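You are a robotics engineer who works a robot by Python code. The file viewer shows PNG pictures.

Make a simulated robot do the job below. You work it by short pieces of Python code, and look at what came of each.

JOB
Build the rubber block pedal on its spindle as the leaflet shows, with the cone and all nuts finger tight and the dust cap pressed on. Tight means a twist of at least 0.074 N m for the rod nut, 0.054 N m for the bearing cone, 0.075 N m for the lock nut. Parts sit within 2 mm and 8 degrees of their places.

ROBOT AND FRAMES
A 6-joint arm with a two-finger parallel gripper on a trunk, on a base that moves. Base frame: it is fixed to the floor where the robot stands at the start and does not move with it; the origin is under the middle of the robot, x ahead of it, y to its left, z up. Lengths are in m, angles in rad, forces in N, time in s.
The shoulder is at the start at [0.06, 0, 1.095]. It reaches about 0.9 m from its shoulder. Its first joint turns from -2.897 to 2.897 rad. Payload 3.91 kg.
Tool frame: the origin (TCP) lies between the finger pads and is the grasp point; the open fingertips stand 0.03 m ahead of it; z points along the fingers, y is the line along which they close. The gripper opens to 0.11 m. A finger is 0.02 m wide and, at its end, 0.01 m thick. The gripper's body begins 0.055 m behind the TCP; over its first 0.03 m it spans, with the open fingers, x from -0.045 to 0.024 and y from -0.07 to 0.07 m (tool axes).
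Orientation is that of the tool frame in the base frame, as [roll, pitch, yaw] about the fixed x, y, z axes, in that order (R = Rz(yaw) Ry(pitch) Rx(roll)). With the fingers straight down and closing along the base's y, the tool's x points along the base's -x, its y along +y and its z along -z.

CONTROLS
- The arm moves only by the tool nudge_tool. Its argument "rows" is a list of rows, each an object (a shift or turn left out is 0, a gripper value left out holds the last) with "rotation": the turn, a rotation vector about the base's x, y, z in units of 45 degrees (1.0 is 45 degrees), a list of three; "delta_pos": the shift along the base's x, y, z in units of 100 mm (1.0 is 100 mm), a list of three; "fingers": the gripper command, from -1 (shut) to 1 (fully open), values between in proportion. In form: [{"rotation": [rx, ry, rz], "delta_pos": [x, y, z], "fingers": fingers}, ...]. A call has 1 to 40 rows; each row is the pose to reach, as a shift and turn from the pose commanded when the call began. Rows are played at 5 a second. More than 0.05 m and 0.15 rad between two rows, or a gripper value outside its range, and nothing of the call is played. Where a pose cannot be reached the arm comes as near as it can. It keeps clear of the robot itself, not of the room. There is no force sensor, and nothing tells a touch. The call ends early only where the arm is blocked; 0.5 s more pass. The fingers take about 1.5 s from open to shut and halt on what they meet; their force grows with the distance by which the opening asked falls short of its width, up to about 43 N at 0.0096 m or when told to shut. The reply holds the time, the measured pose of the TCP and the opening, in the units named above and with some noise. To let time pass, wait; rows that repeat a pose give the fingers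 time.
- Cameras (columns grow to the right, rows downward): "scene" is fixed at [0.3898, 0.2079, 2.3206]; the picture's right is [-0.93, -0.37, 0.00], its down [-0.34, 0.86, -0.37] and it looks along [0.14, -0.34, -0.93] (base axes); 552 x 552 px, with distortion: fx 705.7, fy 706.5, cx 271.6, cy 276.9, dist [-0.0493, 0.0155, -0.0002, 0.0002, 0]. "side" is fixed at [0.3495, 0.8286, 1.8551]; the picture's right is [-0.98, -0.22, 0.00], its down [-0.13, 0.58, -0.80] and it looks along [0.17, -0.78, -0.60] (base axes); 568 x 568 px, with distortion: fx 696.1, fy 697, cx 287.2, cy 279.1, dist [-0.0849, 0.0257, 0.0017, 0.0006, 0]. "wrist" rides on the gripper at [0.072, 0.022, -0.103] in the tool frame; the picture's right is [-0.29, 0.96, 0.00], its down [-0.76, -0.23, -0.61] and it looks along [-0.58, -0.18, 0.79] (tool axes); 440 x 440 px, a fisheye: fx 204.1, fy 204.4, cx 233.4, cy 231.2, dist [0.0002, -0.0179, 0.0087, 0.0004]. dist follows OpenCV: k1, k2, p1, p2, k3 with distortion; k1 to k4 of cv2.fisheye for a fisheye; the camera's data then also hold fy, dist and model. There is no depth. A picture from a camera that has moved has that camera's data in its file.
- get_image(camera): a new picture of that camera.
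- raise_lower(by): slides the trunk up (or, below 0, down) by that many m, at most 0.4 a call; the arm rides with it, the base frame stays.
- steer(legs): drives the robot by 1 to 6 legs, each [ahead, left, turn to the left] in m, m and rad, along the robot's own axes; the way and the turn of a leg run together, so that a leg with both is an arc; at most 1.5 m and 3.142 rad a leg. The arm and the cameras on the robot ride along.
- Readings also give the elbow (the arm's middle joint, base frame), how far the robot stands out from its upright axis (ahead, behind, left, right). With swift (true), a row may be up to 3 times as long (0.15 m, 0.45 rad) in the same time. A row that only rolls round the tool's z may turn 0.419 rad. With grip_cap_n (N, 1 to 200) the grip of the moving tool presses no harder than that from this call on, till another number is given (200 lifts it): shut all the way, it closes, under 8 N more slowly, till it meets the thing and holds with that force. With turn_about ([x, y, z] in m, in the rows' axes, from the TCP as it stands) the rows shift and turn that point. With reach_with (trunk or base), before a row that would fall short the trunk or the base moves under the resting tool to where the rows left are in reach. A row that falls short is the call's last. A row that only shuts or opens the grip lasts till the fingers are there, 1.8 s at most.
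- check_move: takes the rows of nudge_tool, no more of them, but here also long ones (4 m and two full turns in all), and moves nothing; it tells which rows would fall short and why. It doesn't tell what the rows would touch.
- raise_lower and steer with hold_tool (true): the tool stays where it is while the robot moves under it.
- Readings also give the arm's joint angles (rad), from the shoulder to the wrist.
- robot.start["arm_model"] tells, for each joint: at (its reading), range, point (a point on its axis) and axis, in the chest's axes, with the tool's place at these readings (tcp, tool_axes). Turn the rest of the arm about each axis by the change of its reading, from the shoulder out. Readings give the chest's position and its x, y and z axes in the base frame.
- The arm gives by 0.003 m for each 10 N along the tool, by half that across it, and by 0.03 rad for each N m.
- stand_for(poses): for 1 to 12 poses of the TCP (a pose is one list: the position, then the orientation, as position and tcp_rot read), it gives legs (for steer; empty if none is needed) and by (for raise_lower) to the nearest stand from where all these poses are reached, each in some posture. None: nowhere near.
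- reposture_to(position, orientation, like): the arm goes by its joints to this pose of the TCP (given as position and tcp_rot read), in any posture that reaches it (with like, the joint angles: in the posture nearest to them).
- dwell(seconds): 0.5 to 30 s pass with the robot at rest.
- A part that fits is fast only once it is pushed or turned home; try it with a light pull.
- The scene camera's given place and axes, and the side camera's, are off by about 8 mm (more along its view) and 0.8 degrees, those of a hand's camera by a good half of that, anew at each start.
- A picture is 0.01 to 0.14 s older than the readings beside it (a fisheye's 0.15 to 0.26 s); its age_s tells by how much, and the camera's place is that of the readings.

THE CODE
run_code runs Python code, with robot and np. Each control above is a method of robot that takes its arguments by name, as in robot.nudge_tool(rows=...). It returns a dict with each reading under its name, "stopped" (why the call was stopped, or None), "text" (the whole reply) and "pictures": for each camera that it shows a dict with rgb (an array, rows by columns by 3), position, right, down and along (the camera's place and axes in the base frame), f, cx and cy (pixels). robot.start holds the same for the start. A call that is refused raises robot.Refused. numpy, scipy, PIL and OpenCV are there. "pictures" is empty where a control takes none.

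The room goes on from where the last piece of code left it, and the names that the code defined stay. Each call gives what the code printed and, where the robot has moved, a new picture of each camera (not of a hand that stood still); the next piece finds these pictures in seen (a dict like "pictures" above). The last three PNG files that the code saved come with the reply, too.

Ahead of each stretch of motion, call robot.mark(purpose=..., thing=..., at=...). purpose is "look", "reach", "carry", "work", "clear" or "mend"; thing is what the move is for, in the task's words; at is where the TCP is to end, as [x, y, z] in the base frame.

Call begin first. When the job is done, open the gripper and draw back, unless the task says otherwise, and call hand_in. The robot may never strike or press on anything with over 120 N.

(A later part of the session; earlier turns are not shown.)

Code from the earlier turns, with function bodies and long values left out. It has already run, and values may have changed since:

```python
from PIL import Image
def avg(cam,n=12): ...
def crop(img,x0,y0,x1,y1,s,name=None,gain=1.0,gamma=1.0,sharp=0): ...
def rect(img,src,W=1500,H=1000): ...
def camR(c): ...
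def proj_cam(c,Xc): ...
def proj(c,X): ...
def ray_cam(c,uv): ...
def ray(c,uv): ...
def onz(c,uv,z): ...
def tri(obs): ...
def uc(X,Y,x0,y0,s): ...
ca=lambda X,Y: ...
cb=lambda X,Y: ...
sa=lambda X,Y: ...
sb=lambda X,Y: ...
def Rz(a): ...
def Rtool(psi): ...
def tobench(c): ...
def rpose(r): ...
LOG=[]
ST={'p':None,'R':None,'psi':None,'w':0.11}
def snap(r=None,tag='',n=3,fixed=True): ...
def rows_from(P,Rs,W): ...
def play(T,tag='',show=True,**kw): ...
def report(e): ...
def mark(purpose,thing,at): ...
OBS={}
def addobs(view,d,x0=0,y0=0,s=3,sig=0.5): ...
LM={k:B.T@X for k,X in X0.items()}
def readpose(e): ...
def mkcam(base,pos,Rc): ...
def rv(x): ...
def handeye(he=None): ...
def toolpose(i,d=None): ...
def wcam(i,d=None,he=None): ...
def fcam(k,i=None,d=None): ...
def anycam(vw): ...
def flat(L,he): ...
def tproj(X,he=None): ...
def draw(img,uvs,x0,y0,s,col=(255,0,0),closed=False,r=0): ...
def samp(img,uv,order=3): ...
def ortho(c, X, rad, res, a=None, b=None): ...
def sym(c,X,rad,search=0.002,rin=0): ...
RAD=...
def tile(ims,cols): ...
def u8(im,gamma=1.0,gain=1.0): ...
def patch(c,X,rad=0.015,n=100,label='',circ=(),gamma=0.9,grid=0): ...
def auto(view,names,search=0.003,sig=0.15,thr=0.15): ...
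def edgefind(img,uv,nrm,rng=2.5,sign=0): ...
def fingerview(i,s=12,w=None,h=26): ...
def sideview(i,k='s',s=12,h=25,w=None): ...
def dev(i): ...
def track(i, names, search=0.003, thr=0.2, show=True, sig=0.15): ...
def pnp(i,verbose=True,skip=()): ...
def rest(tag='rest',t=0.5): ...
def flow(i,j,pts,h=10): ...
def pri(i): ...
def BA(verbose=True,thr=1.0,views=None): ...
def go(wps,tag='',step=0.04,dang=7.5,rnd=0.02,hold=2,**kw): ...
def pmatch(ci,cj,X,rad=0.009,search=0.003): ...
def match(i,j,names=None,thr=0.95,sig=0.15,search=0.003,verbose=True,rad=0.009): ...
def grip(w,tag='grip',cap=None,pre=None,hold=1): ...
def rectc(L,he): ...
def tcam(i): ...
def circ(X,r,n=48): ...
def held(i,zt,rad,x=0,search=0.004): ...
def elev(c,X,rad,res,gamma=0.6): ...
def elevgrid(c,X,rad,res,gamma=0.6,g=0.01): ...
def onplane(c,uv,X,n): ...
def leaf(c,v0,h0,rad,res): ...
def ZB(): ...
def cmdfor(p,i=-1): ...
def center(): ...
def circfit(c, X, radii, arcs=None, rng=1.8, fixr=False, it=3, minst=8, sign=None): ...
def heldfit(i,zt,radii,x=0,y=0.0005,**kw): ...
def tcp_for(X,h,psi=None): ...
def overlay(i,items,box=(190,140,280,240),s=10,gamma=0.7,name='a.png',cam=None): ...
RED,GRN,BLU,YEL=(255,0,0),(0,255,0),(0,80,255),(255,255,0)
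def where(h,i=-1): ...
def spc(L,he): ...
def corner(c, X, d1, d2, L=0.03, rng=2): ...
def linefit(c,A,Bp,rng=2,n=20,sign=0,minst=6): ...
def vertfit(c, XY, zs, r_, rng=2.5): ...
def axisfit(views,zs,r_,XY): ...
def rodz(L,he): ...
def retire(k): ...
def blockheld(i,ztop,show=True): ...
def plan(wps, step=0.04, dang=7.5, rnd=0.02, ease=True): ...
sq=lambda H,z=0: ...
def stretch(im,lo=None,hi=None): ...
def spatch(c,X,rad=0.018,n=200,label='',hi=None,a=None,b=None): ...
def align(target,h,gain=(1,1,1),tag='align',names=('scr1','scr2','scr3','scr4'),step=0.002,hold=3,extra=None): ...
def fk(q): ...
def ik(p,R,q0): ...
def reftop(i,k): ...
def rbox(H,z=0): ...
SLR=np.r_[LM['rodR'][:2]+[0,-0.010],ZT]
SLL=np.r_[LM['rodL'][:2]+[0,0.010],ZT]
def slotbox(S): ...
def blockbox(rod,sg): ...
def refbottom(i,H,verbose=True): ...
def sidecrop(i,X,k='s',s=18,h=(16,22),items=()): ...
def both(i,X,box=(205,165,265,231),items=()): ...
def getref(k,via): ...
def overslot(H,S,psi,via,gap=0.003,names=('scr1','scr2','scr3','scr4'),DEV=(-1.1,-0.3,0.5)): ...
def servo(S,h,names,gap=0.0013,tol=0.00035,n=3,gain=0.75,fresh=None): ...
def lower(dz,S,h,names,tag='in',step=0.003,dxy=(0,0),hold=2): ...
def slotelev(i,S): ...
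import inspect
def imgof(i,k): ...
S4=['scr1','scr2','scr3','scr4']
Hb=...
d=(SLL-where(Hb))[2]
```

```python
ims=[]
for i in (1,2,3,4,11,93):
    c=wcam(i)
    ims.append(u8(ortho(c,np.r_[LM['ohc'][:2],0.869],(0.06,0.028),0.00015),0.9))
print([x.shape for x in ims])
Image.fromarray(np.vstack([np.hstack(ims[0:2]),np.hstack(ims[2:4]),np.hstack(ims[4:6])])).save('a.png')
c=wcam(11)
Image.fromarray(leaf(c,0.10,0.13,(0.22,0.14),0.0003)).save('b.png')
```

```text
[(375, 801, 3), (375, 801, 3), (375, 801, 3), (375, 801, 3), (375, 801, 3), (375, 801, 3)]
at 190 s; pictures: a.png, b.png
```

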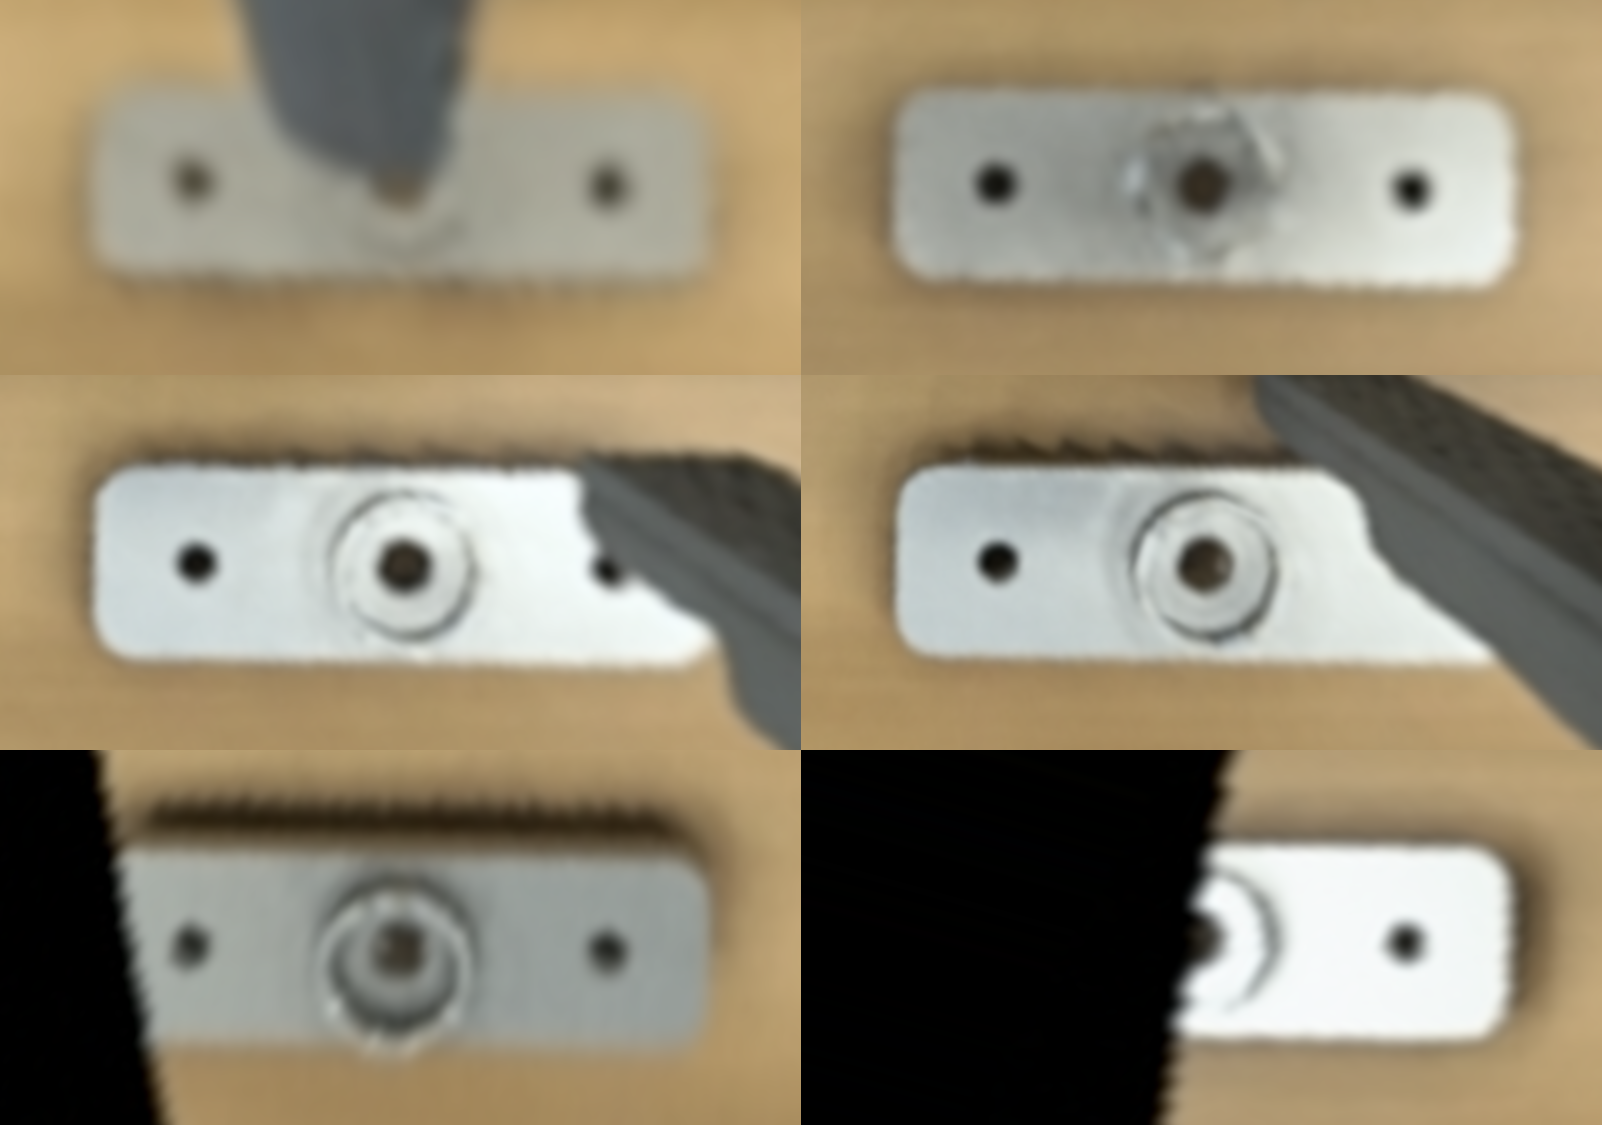

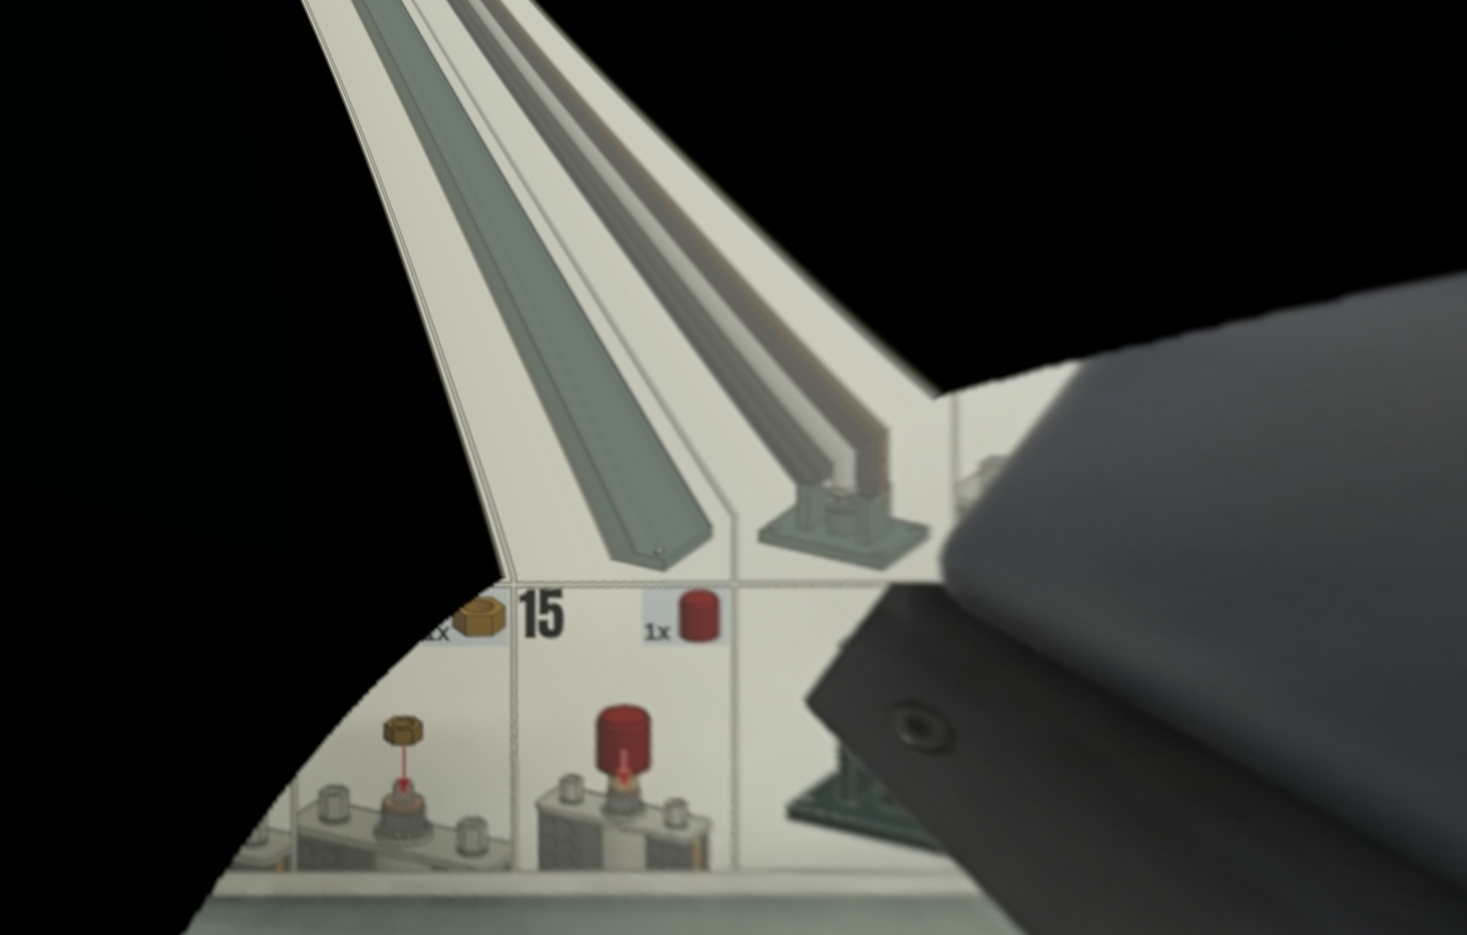

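```python
ims=[leaf(wcam(i),0.10,0.10,(0.22,0.11),0.0003) for i in (2,3)]
Image.fromarray(np.vstack(ims)).save('a.png')
ims=[leaf(wcam(i),0.10,0.10,(0.22,0.11),0.0003) for i in (1,93)]
Image.fromarray(np.vstack(ims)).save('b.png')
```

```text
at 190 s; pictures: a.png, b.png
```

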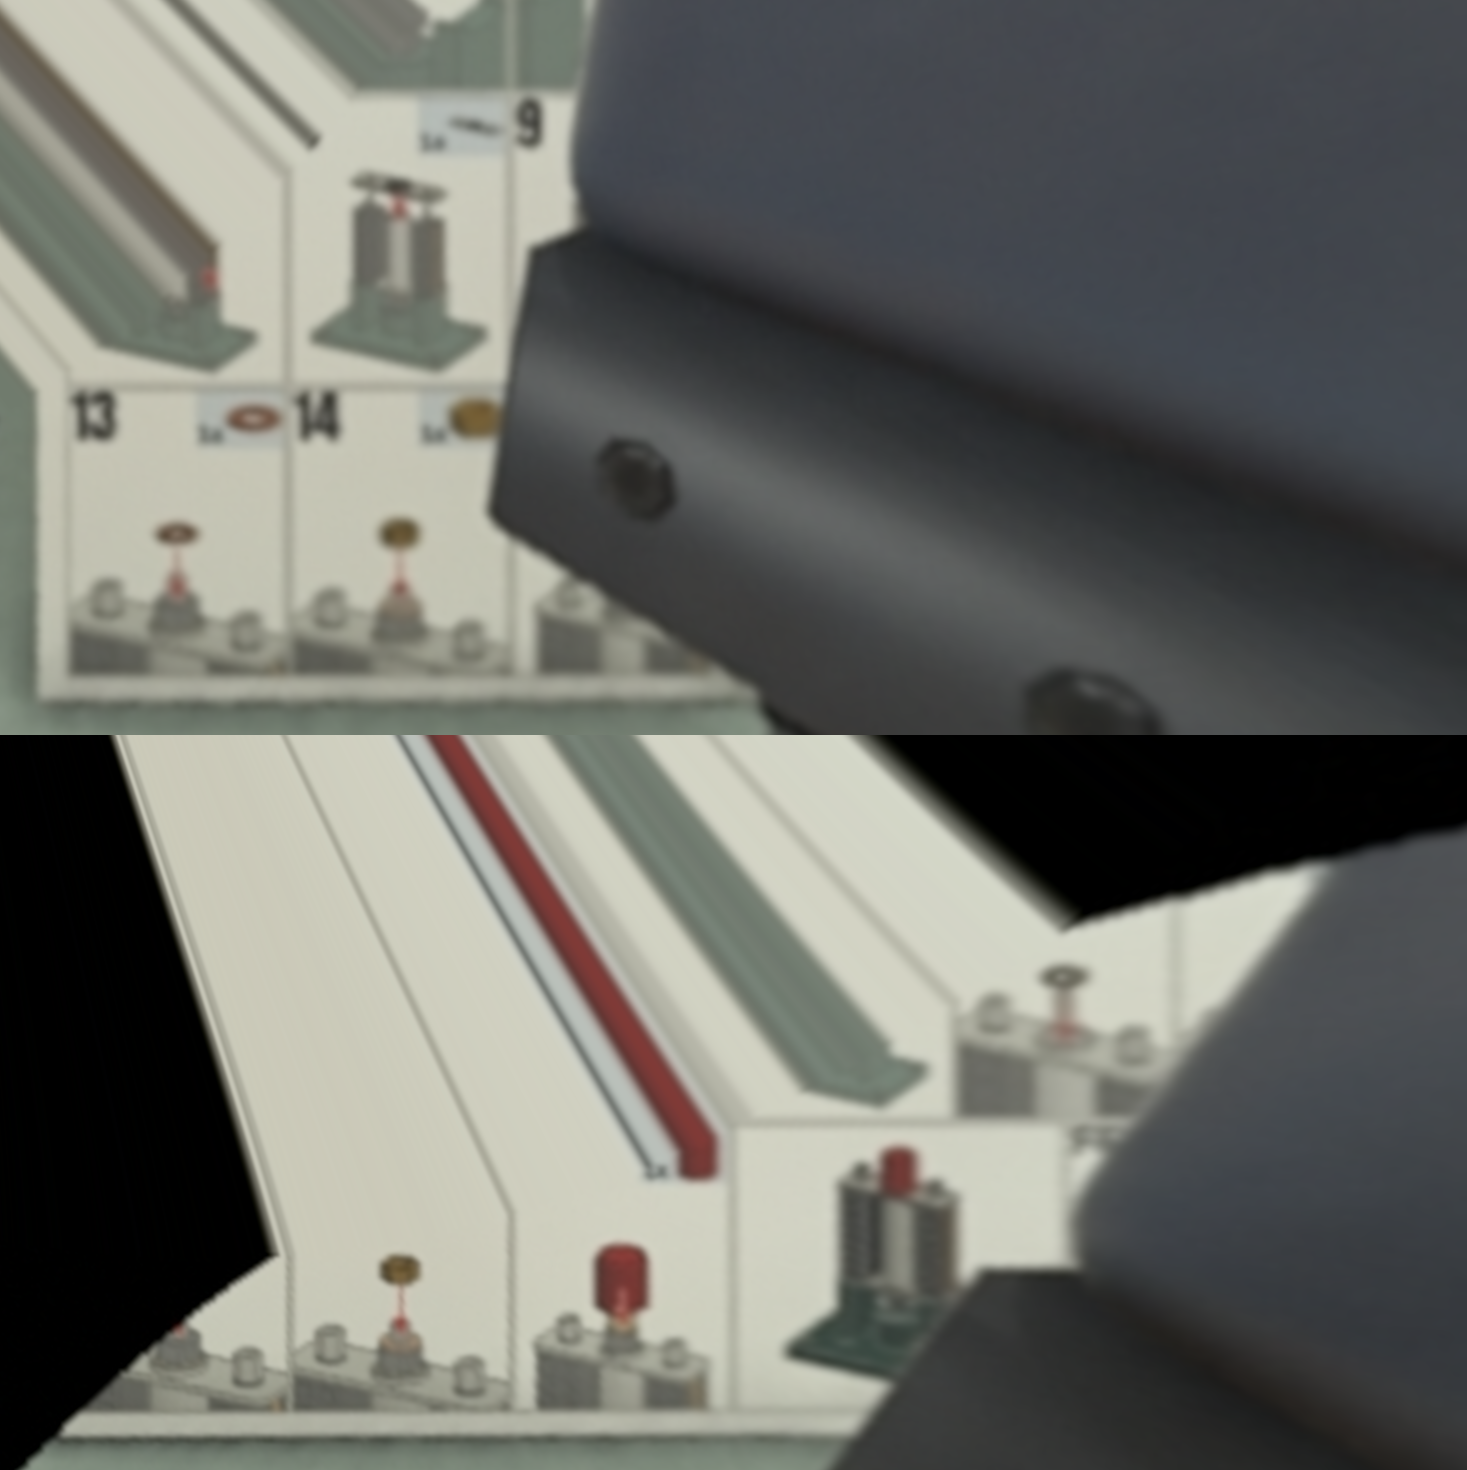

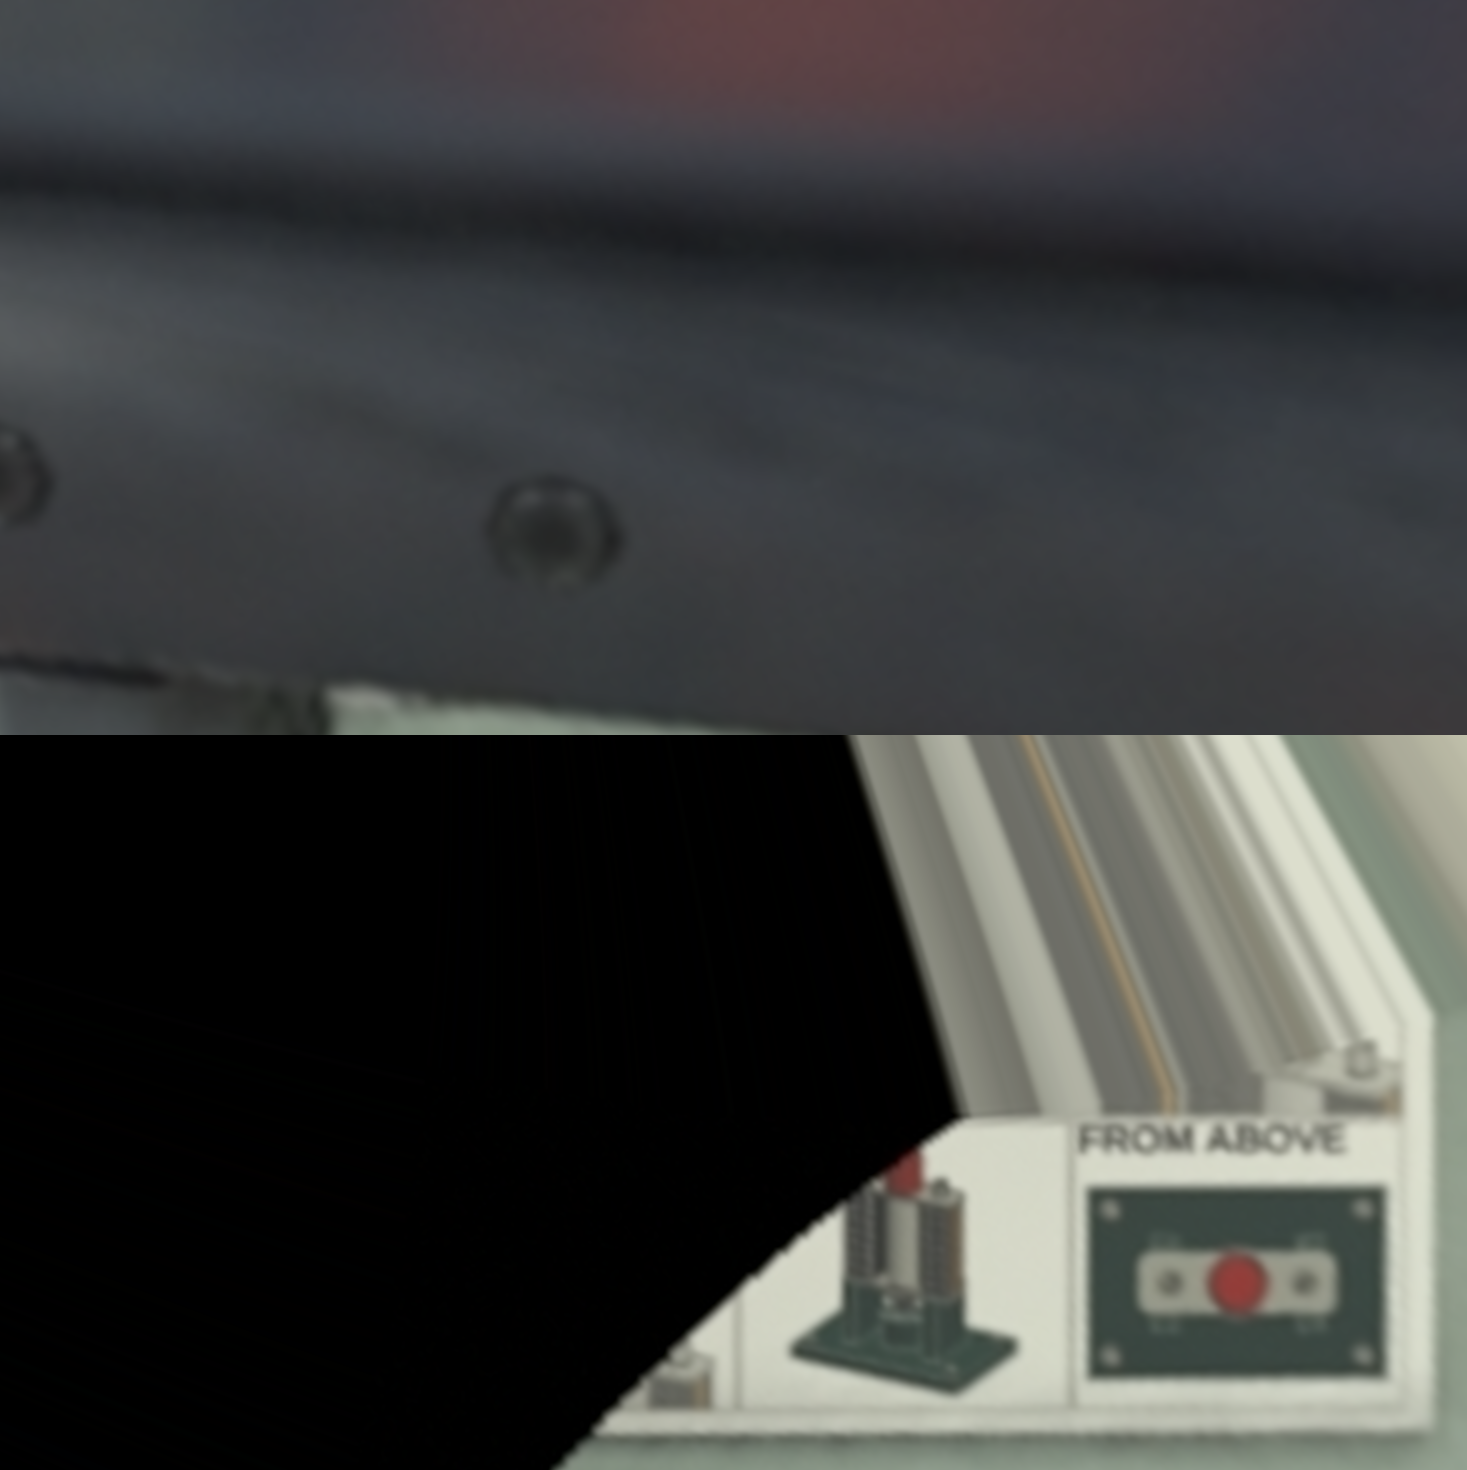

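```python
b=LM['ohc'].copy();t=np.r_[b[:2],0.8895]-np.array([-1.0,0.0,0.7])*1e-3
mark('reach','outer plate',[b[0],b[1],0.8895])
go([(ST['p']+[0,0,0.032],None,None),([0.709,0.07,1.045],None,0.026),([t[0],t[1],0.965],-90.85,0.042),(t+[0,0,0.018],None,None),(t,None,None,0.008)],'oplate down',rnd=0.02,hold=2)
i=len(LOG)-1
print({k:RAD.get(k) for k in LM if k in RAD})
ims=track(-1,['oh2','washB','tab','lock','smallret'],thr=0.1,search=0.003)
Image.fromarray(tile(ims,5)).save('b.png') if 'tile' in globals() else None
c=wcam(i)
Image.fromarray(u8(ortho(c,np.r_[LM['ohc'][:2],0.870],(0.06,0.03),0.0001),0.9)).save('a.png')
```

```text
94 oplate down t 193.4 cmd [0.7082 0.2286 0.8888] -90.8 read-cmd mm [0.99 0.04 0.9 ] mrad [ 1.1  3.6 -4.9] w 0.0414 j [-0.557, 0.901, 0.0, 1.414, 0.0, 0.827, 2.14] chest z 1.0946
    cam in cmd tool [  70.29   21.36 -102.6 ]  in read tool [  70.44   19.65 -101.7 ] rot [  446.7   608.9 -1796.2] [  451.2   604.9 -1792.8]
{'nutA': 0.005, 'nutB': 0.005, 'smallret': 0.0095, 'lock': 0.006, 'cone': 0.007, 'washA': 0.0075, 'washB': 0.007, 'oh1': 0.006, 'oh2': 0.006, 'ohc': 0.006, 'scr1': 0.0065, 'scr2': 0.0065, 'scr3': 0.0065, 'sptop': 0.0045, 'scr4': 0.0065, 'peg': 0.008}
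Traceback (most recent call last):
  File "code106", line 6, in <module>
    ims=track(-1,['oh2','washB','tab','lock','smallret'],thr=0.1,search=0.003)
  File "code14", line 16, in track
    X,f=sym(c,LM[k],RAD[k],sr)
                    ~~~^^^
KeyError: 'tab'
at 193 s; pictures: scene, wrist, side
```

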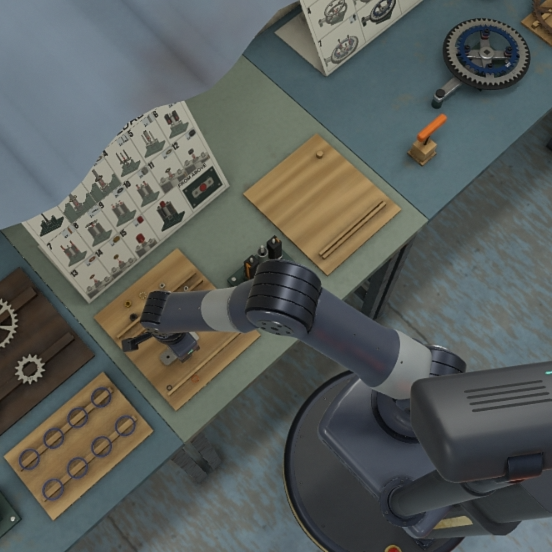

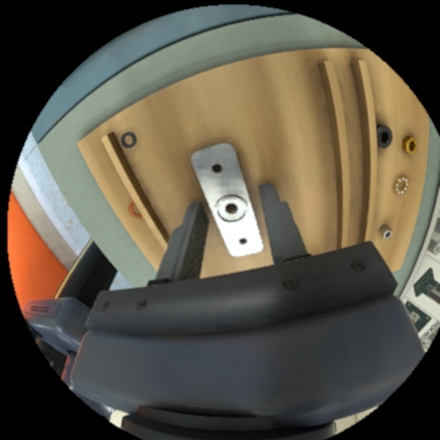

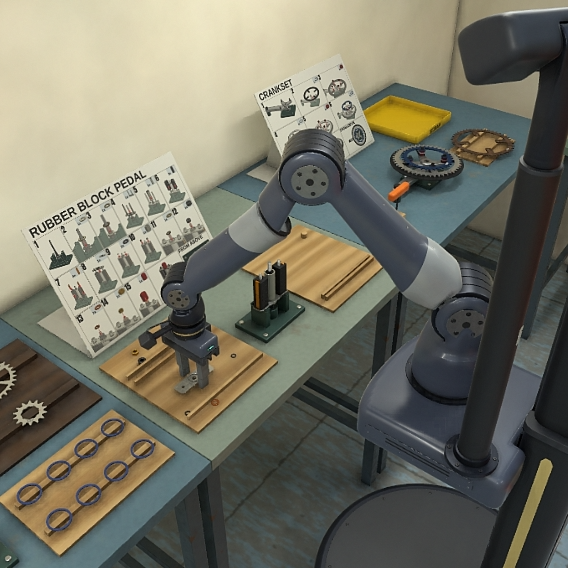

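```python
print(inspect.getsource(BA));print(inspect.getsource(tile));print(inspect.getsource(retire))
ims=track(94,['oh1','oh2','washB','lock','smallret','nutA','cone'],thr=0.25,search=0.003)
Image.fromarray(tile(ims,4)).save('b.png')
c=wcam(94)
Image.fromarray(u8(ortho(c,np.r_[LM['ohc'][:2],0.870],(0.06,0.03),0.0001),0.9)).save('a.png')
for k in ['oh1','oh2','ohc','washA','washB','tab','lock','smallret','nutA','nutB','cone','cap']: print(k,sorted(i for i,kk in OBS if kk==k))
```

```text
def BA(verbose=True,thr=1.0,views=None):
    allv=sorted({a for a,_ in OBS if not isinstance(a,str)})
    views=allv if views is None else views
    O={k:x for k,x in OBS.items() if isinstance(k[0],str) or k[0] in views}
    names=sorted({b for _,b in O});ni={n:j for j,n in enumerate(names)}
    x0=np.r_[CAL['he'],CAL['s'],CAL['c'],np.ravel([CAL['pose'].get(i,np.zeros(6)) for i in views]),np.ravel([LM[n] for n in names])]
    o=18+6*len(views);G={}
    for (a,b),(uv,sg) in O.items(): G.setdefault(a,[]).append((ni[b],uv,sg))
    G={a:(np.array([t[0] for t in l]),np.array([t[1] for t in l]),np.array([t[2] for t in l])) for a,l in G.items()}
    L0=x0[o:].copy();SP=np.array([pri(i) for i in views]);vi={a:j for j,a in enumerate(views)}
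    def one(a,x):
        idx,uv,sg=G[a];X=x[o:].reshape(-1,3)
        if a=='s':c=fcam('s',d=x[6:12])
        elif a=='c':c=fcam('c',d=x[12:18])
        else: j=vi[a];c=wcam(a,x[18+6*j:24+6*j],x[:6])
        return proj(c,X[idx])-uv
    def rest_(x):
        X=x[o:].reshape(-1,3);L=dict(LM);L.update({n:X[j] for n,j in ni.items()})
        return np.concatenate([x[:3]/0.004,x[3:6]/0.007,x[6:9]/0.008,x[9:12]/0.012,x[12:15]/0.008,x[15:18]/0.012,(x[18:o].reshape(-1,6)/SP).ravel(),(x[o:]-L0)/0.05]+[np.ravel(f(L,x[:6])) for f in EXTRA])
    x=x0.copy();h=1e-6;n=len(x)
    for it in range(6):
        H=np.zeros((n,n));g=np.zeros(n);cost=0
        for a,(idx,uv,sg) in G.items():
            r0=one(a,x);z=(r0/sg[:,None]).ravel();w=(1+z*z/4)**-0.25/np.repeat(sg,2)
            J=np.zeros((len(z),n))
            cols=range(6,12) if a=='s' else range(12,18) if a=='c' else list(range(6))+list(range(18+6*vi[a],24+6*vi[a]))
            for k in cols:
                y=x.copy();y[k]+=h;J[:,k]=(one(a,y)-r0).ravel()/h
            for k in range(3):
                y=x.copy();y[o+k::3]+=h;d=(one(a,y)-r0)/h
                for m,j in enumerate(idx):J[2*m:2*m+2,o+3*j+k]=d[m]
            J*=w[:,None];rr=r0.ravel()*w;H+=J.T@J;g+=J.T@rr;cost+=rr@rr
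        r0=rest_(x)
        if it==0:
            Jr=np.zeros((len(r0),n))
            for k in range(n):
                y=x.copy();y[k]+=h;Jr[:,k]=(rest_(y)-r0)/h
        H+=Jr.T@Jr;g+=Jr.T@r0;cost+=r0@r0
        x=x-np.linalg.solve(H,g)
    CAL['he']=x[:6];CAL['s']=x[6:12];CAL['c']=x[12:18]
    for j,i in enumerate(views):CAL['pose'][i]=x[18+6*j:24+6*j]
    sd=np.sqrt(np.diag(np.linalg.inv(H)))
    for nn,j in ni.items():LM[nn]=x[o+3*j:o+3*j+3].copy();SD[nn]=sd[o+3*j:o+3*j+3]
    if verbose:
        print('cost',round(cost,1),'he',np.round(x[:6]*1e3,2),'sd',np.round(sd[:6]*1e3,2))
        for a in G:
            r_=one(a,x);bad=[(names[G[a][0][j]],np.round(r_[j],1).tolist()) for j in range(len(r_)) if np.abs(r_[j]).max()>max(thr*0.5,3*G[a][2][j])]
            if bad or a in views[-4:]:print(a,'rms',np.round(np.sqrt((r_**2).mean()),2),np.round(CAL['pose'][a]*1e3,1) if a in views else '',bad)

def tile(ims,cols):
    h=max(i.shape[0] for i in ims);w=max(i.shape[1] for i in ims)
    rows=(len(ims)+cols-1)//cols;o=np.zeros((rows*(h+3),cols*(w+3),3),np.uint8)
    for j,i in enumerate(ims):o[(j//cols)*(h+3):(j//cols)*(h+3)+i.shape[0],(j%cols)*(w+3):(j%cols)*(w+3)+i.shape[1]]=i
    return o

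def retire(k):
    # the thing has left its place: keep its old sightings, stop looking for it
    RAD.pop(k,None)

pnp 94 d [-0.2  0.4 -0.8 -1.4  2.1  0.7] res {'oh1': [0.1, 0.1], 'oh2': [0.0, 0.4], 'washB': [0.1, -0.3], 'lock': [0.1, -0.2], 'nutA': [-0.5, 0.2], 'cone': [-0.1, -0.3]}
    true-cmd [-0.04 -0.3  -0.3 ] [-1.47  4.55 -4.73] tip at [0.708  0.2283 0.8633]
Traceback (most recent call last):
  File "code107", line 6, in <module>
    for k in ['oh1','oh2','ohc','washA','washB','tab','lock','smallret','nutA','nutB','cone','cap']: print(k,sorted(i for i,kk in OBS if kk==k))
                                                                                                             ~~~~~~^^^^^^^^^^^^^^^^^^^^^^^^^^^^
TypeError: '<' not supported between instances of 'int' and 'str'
at 193 s; pictures: b.png, a.png
```

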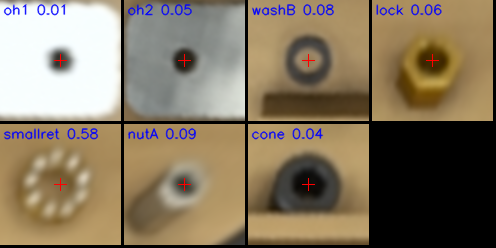

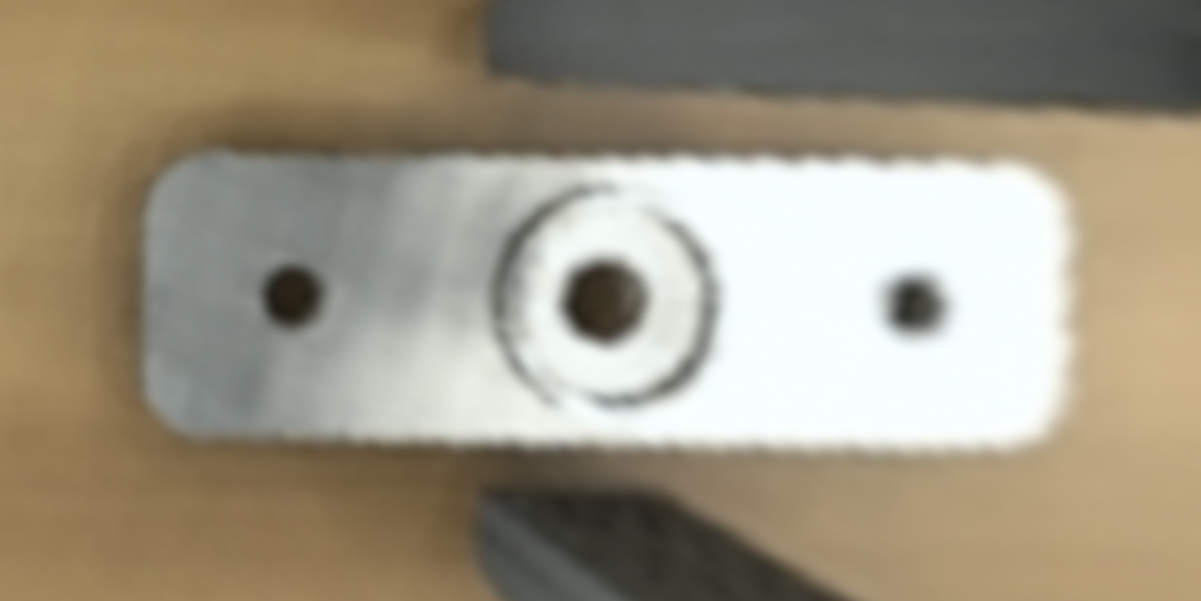

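```python
e=grip(0.0,'oplate grip',cap=20,hold=2);i=len(LOG)-1
for k in ('oh1','oh2','ohc'): retire(k)
track(i,['washB','lock','nutA','cone'],thr=0.2,search=0.002)
p,R=toolpose(i);zt=(R.T@(np.r_[p[:2],0.8705]-p))[2];print('zt',zt)
def plateholes(i,zt,x0=0.0):
    tc=tcam(i%len(LOG));out=[]
    for x in (0.031,0,-0.031):
        X,f=sym(tc,[x0+x,0,-zt],0.0055,0.002);out.append([X[0],-X[1],zt,f])
    out=np.array(out);print(np.round(out*[1e3,1e3,1e3,1],2));return out[:,:3]
HP=plateholes(i,zt)
Image.fromarray(u8(ortho(tcam(i),[0,0,-zt],(0.03,0.06),0.00012),0.9)).save('a.png')
```

```text
95 oplate grip t 195.0 cmd [0.7082 0.2286 0.8888] -90.8 read-cmd mm [0.63 0.09 1.3 ] mrad [ 1.  -1.6 -4.9] w 0.0274 j [-0.559, 0.897, 0.0, 1.417, 0.0, 0.824, 2.142] chest z 1.0946
    cam in cmd tool [  71.1    21.63 -103.  ]  in read tool [  71.2    20.81 -101.6 ] rot [  450.    606.3 -1797.1] [  450.9   606.8 -1791.7]
pnp 95 d [-0.9 -0.9 -0.9  0.1  0.2  0.2] res {'washB': [0.1, 0.1], 'lock': [0.1, -0.0], 'nutA': [-0.5, 0.1], 'cone': [0.0, -0.1]}
    true-cmd [-0.53 -1.19  0.04] [-0.42 -1.64 -5.03] tip at [0.7077 0.2274 0.8636]
zt 0.018340198260145067
[[ 31.93  -0.04  18.34   0.02]
 [  0.98  -0.21  18.34   0.03]
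 [-29.62  -0.17  18.34   0.01]]
at 195 s; pictures: scene, wrist, side, a.png
```

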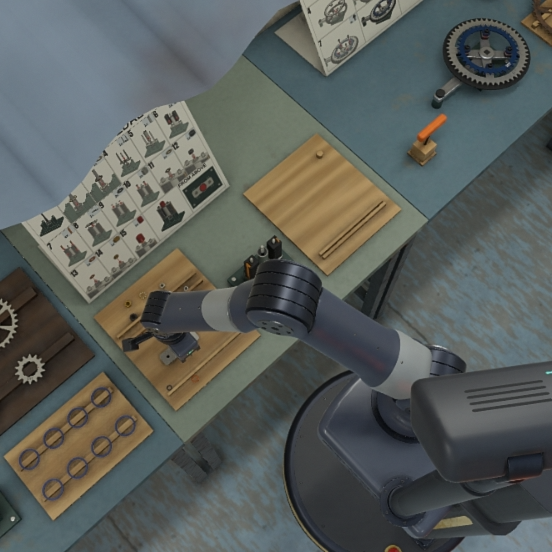

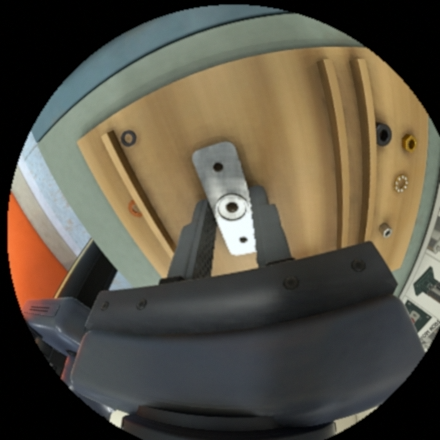

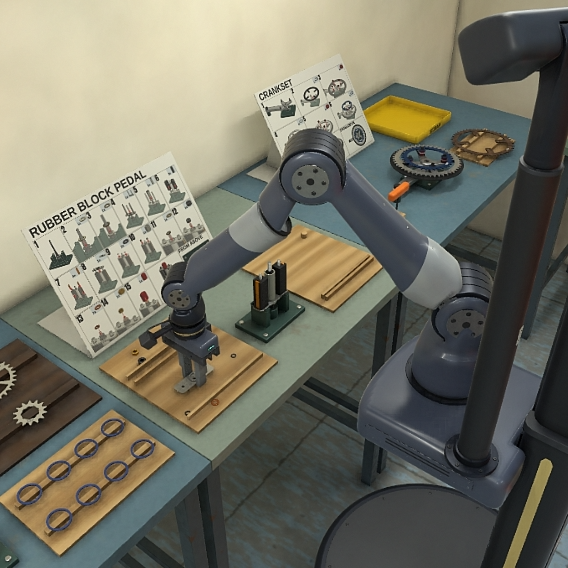

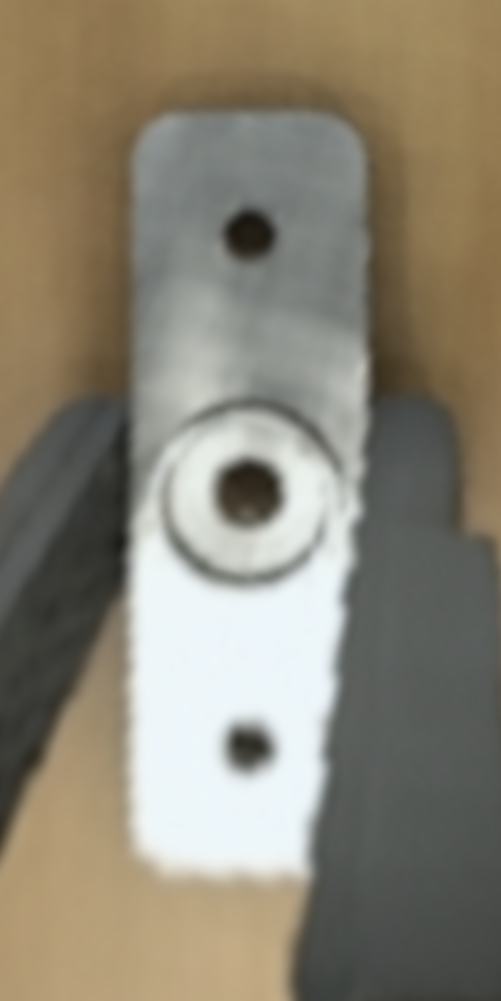

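```python
def tips(i,names=('rodL','sptop','rodR'),s=12,name='a.png'):
    c=wcam(i%len(LOG));ims=[]
    for k in names:
        r_=0.004 if k=='sptop' else 0.003
        ims.append(patch(c,LM[k],0.010,150,f'{i} {k}',circ=(r_,),gamma=0.7,grid=0.001))
    return ims
ims=tips(93)+tips(84)+tips(77)+tips(56)
Image.fromarray(tile(ims,6)).save('a.png')
for i,k,r_ in ((93,'rodL',.003),(84,'rodL',.003),(77,'rodR',.003),(64,'rodR',.003)):
    o,a=vertfit(wcam(i),LM[k][:2],[0.990,0.992,0.994,0.996],r_);print(i,k,np.round(a,2),np.round(o[:,1:],2).tolist())
```

```text
93 rodL [-0.96  0.28  0.  ] [[nan, nan], [nan, nan], [nan, nan], [nan, nan]]
84 rodL [-0.96  0.28  0.  ] [[nan, nan], [nan, nan], [nan, nan], [0.17, 1.5]]
77 rodR [ 0.96 -0.27  0.  ] [[-0.69, 2.03], [-0.71, 1.92], [nan, nan], [nan, nan]]
64 rodR [ 0.96 -0.27  0.  ] [[nan, nan], [nan, nan], [nan, nan], [nan, nan]]
at 195 s; pictures: a.png
```

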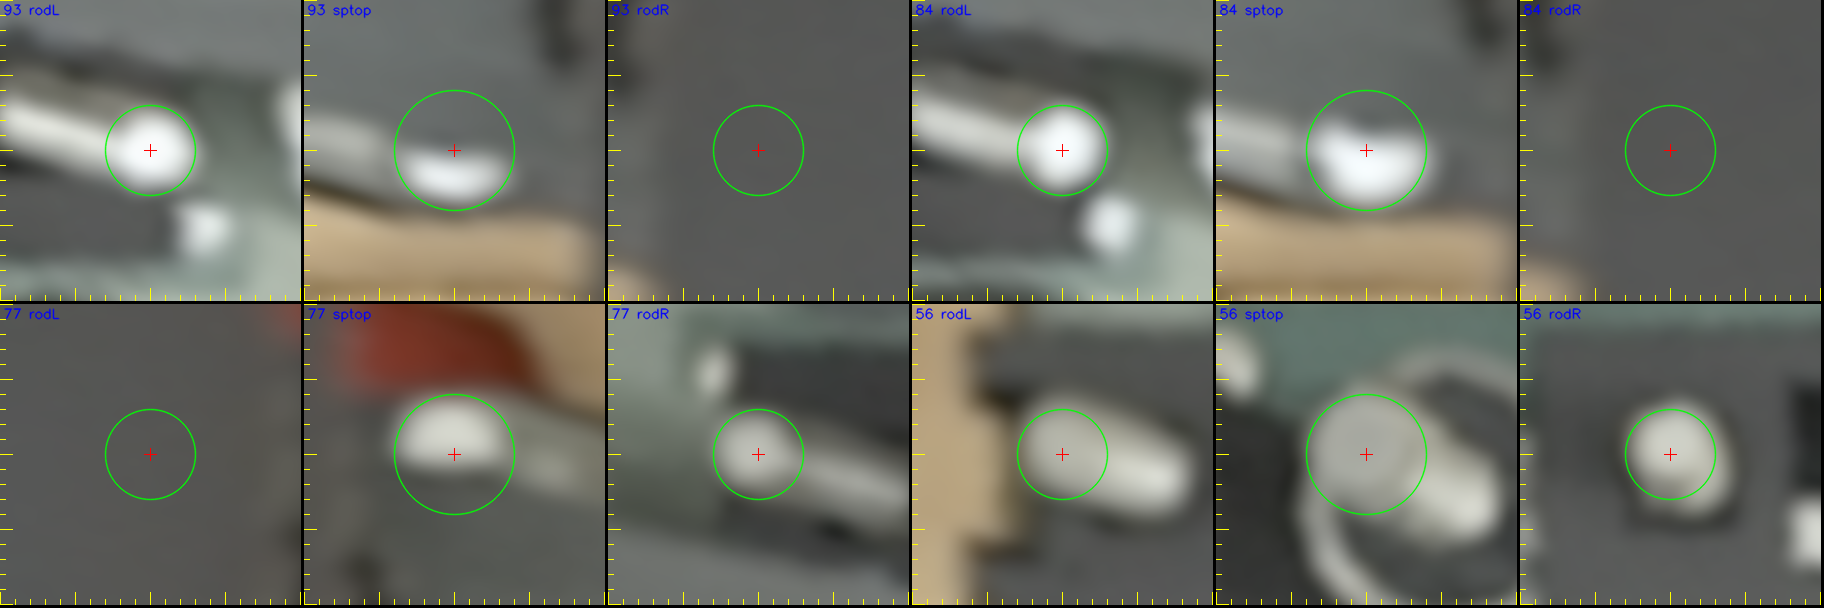

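```python
SP=LM['sptop'].copy()
Hc=np.array([0.00108,-0.00014,0.0183]);Hs=Hc+[0,0,0.0085]
DEV=np.array([-0.85,0.1,0.7])*1e-3
t=tcp_for(SP+[0,0,0.003],Hs,-90.0)-DEV
mark('carry','outer plate',[t[0],t[1],1.008])
go([(ST['p']+[0,0,0.05],None,None),([t[0],0.10,1.06],-90.0,None),(t+[0,0,0.018],None,None),(t,None,None,0.004)],'oplate over',rnd=0.025)
track(-1,['scr1','scr2','scr3','scr4','washA'],thr=0.1,search=0.002)
HP=plateholes(-1,0.0183,0.001)
print('err',(SP-where(Hs))*1e3,'L',(LM['rodL']-where(HP[0]))*1e3,'R',(LM['rodR']-where(HP[2]))*1e3)
both(-1,SP,box=(185,135,285,265),items=[('w',circ(SP,0.004),GRN),('t',circ(Hc,0.0043),RED),('w',circ(LM['rodL'],0.003),GRN),('w',circ(LM['rodR'],0.003),GRN)])
```

```text
96 oplate over t 198.9 cmd [ 0.7095 -0.0198  1.0415] -90.0 read-cmd mm [-1.84 -1.92  1.35] mrad [-3.   2.6 -3.8] w 0.0274 j [-0.03, 0.475, 0.0, 1.585, -0.002, 1.086, 1.597] chest z 1.0946
    cam in cmd tool [  69.68   21.   -103.75]  in read tool [  71.37   22.3  -102.67] rot [  449.6   612.3 -1790.7] [  449.5   606.7 -1788.5]
pnp 96 d [ 0.1  0.1 -0.1  0.7 -0.3  0.1] res {'scr1': [-0.1, 0.1], 'scr2': [0.1, -0.0], 'scr4': [0.0, -0.0], 'washA': [-0.0, -0.1]}
    true-cmd [-1.22 -2.1   1.33] [-3.3   2.91 -2.6 ] tip at [ 0.7082 -0.022   1.0177]
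[[ 28.4    2.28  18.3    0.35]
 [  0.99  -0.13  18.3    0.03]
 [-30.53  -0.29  18.3    0.18]]
err [ 0.4467  2.2834 -3.6278] L [ -2.3144   5.8097 -25.2897] R [  0.49     3.2068 -25.3241]
at 199 s; pictures: scene, wrist, side, a.png
```

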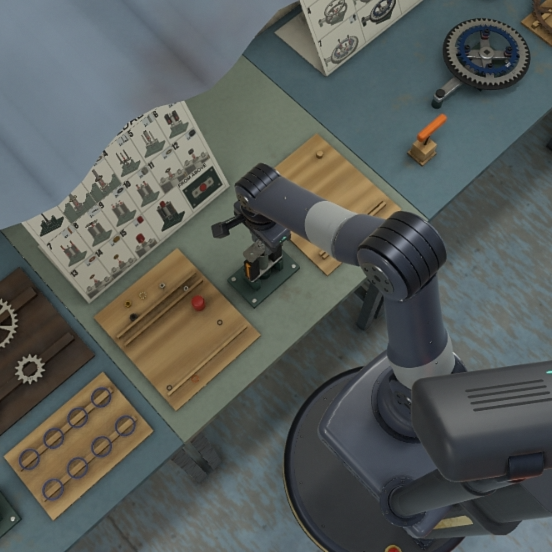

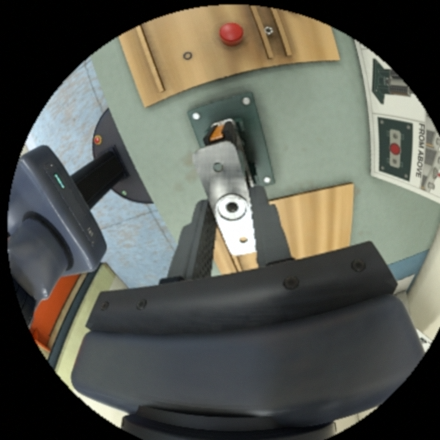

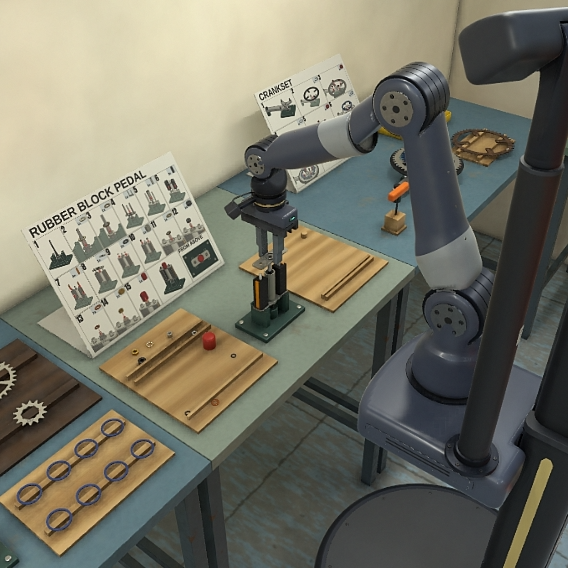

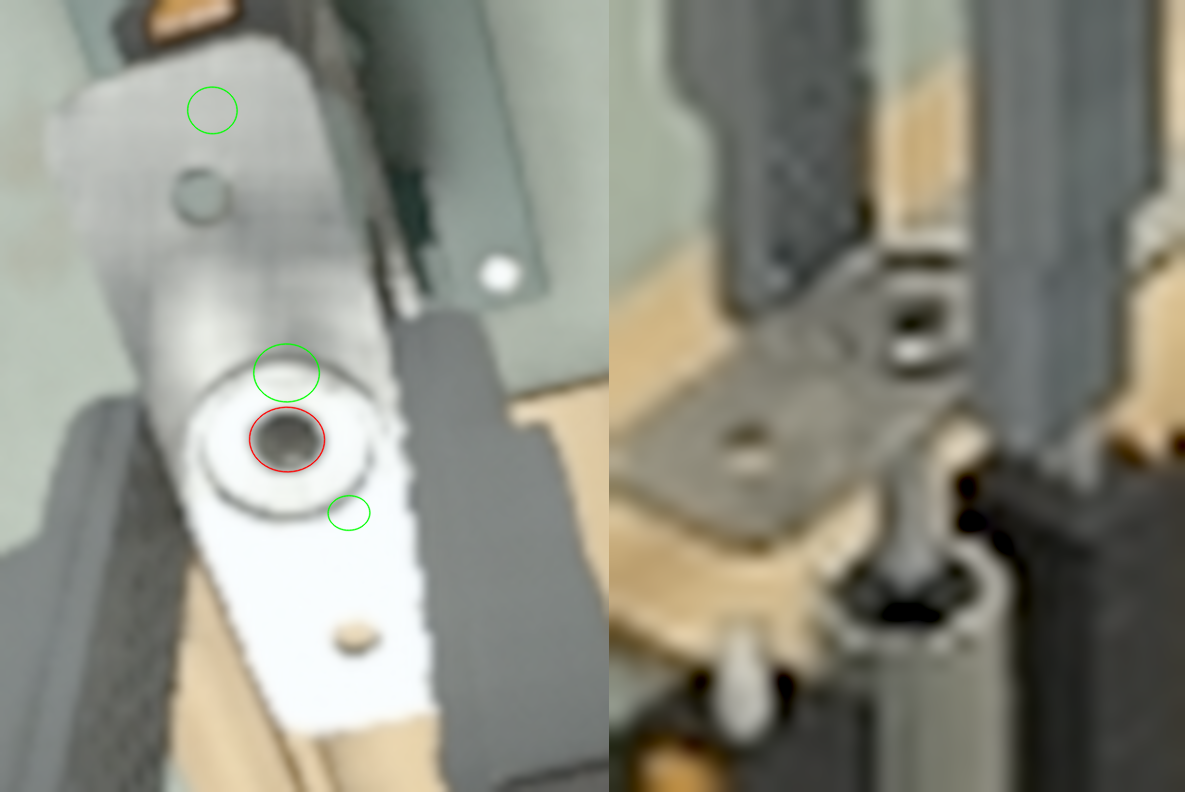

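```python
HP=np.array([[0.03185,-0.00005,0.0183],[0.00108,-0.00014,0.0183],[-0.02968,-0.0002,0.0183]])
SA=['scr1','scr2','scr3','scr4','washA']
got=lower(0.0022,SP,Hs,SA,dxy=(0.0001,0.0004),step=0.002)
def platerep():
    print('err',np.round((SP-where(Hs))*1e3,2),'L',np.round((LM['rodL']-where(HP[0]))*1e3,2),'R',np.round((LM['rodR']-where(HP[2]))*1e3,2))
    both(-1,SP,box=(185,135,285,265),items=[('w',circ(SP,0.004),GRN),('t',circ(Hc,0.0043),RED),('t',circ(HP[0],0.0031),RED),('t',circ(HP[2],0.0031),RED),('w',circ(LM['rodL'],0.003),GRN),('w',circ(LM['rodR'],0.003),GRN)])
platerep()
```

```text
pnp 97 d [-0.5 -0.1  0.4  0.2  1.4  0.3] res {'scr1': [-0.1, 0.3], 'scr2': [-0.1, -0.1], 'scr4': [0.1, 0.0], 'washA': [-0.0, -0.1]}
    true-cmd [-0.25 -1.54  0.76] [-3.97  4.65 -1.88] tip at [ 0.7092 -0.0211  1.0149]
  lowered 2.77 of 2.2 err [-0.575   1.344  -0.8567]
err [-0.58  1.34 -0.86] L [ -1.01   1.41 -22.49] R [ -0.66   1.42 -22.57]
at 200 s; pictures: scene, wrist, side, a.png
```

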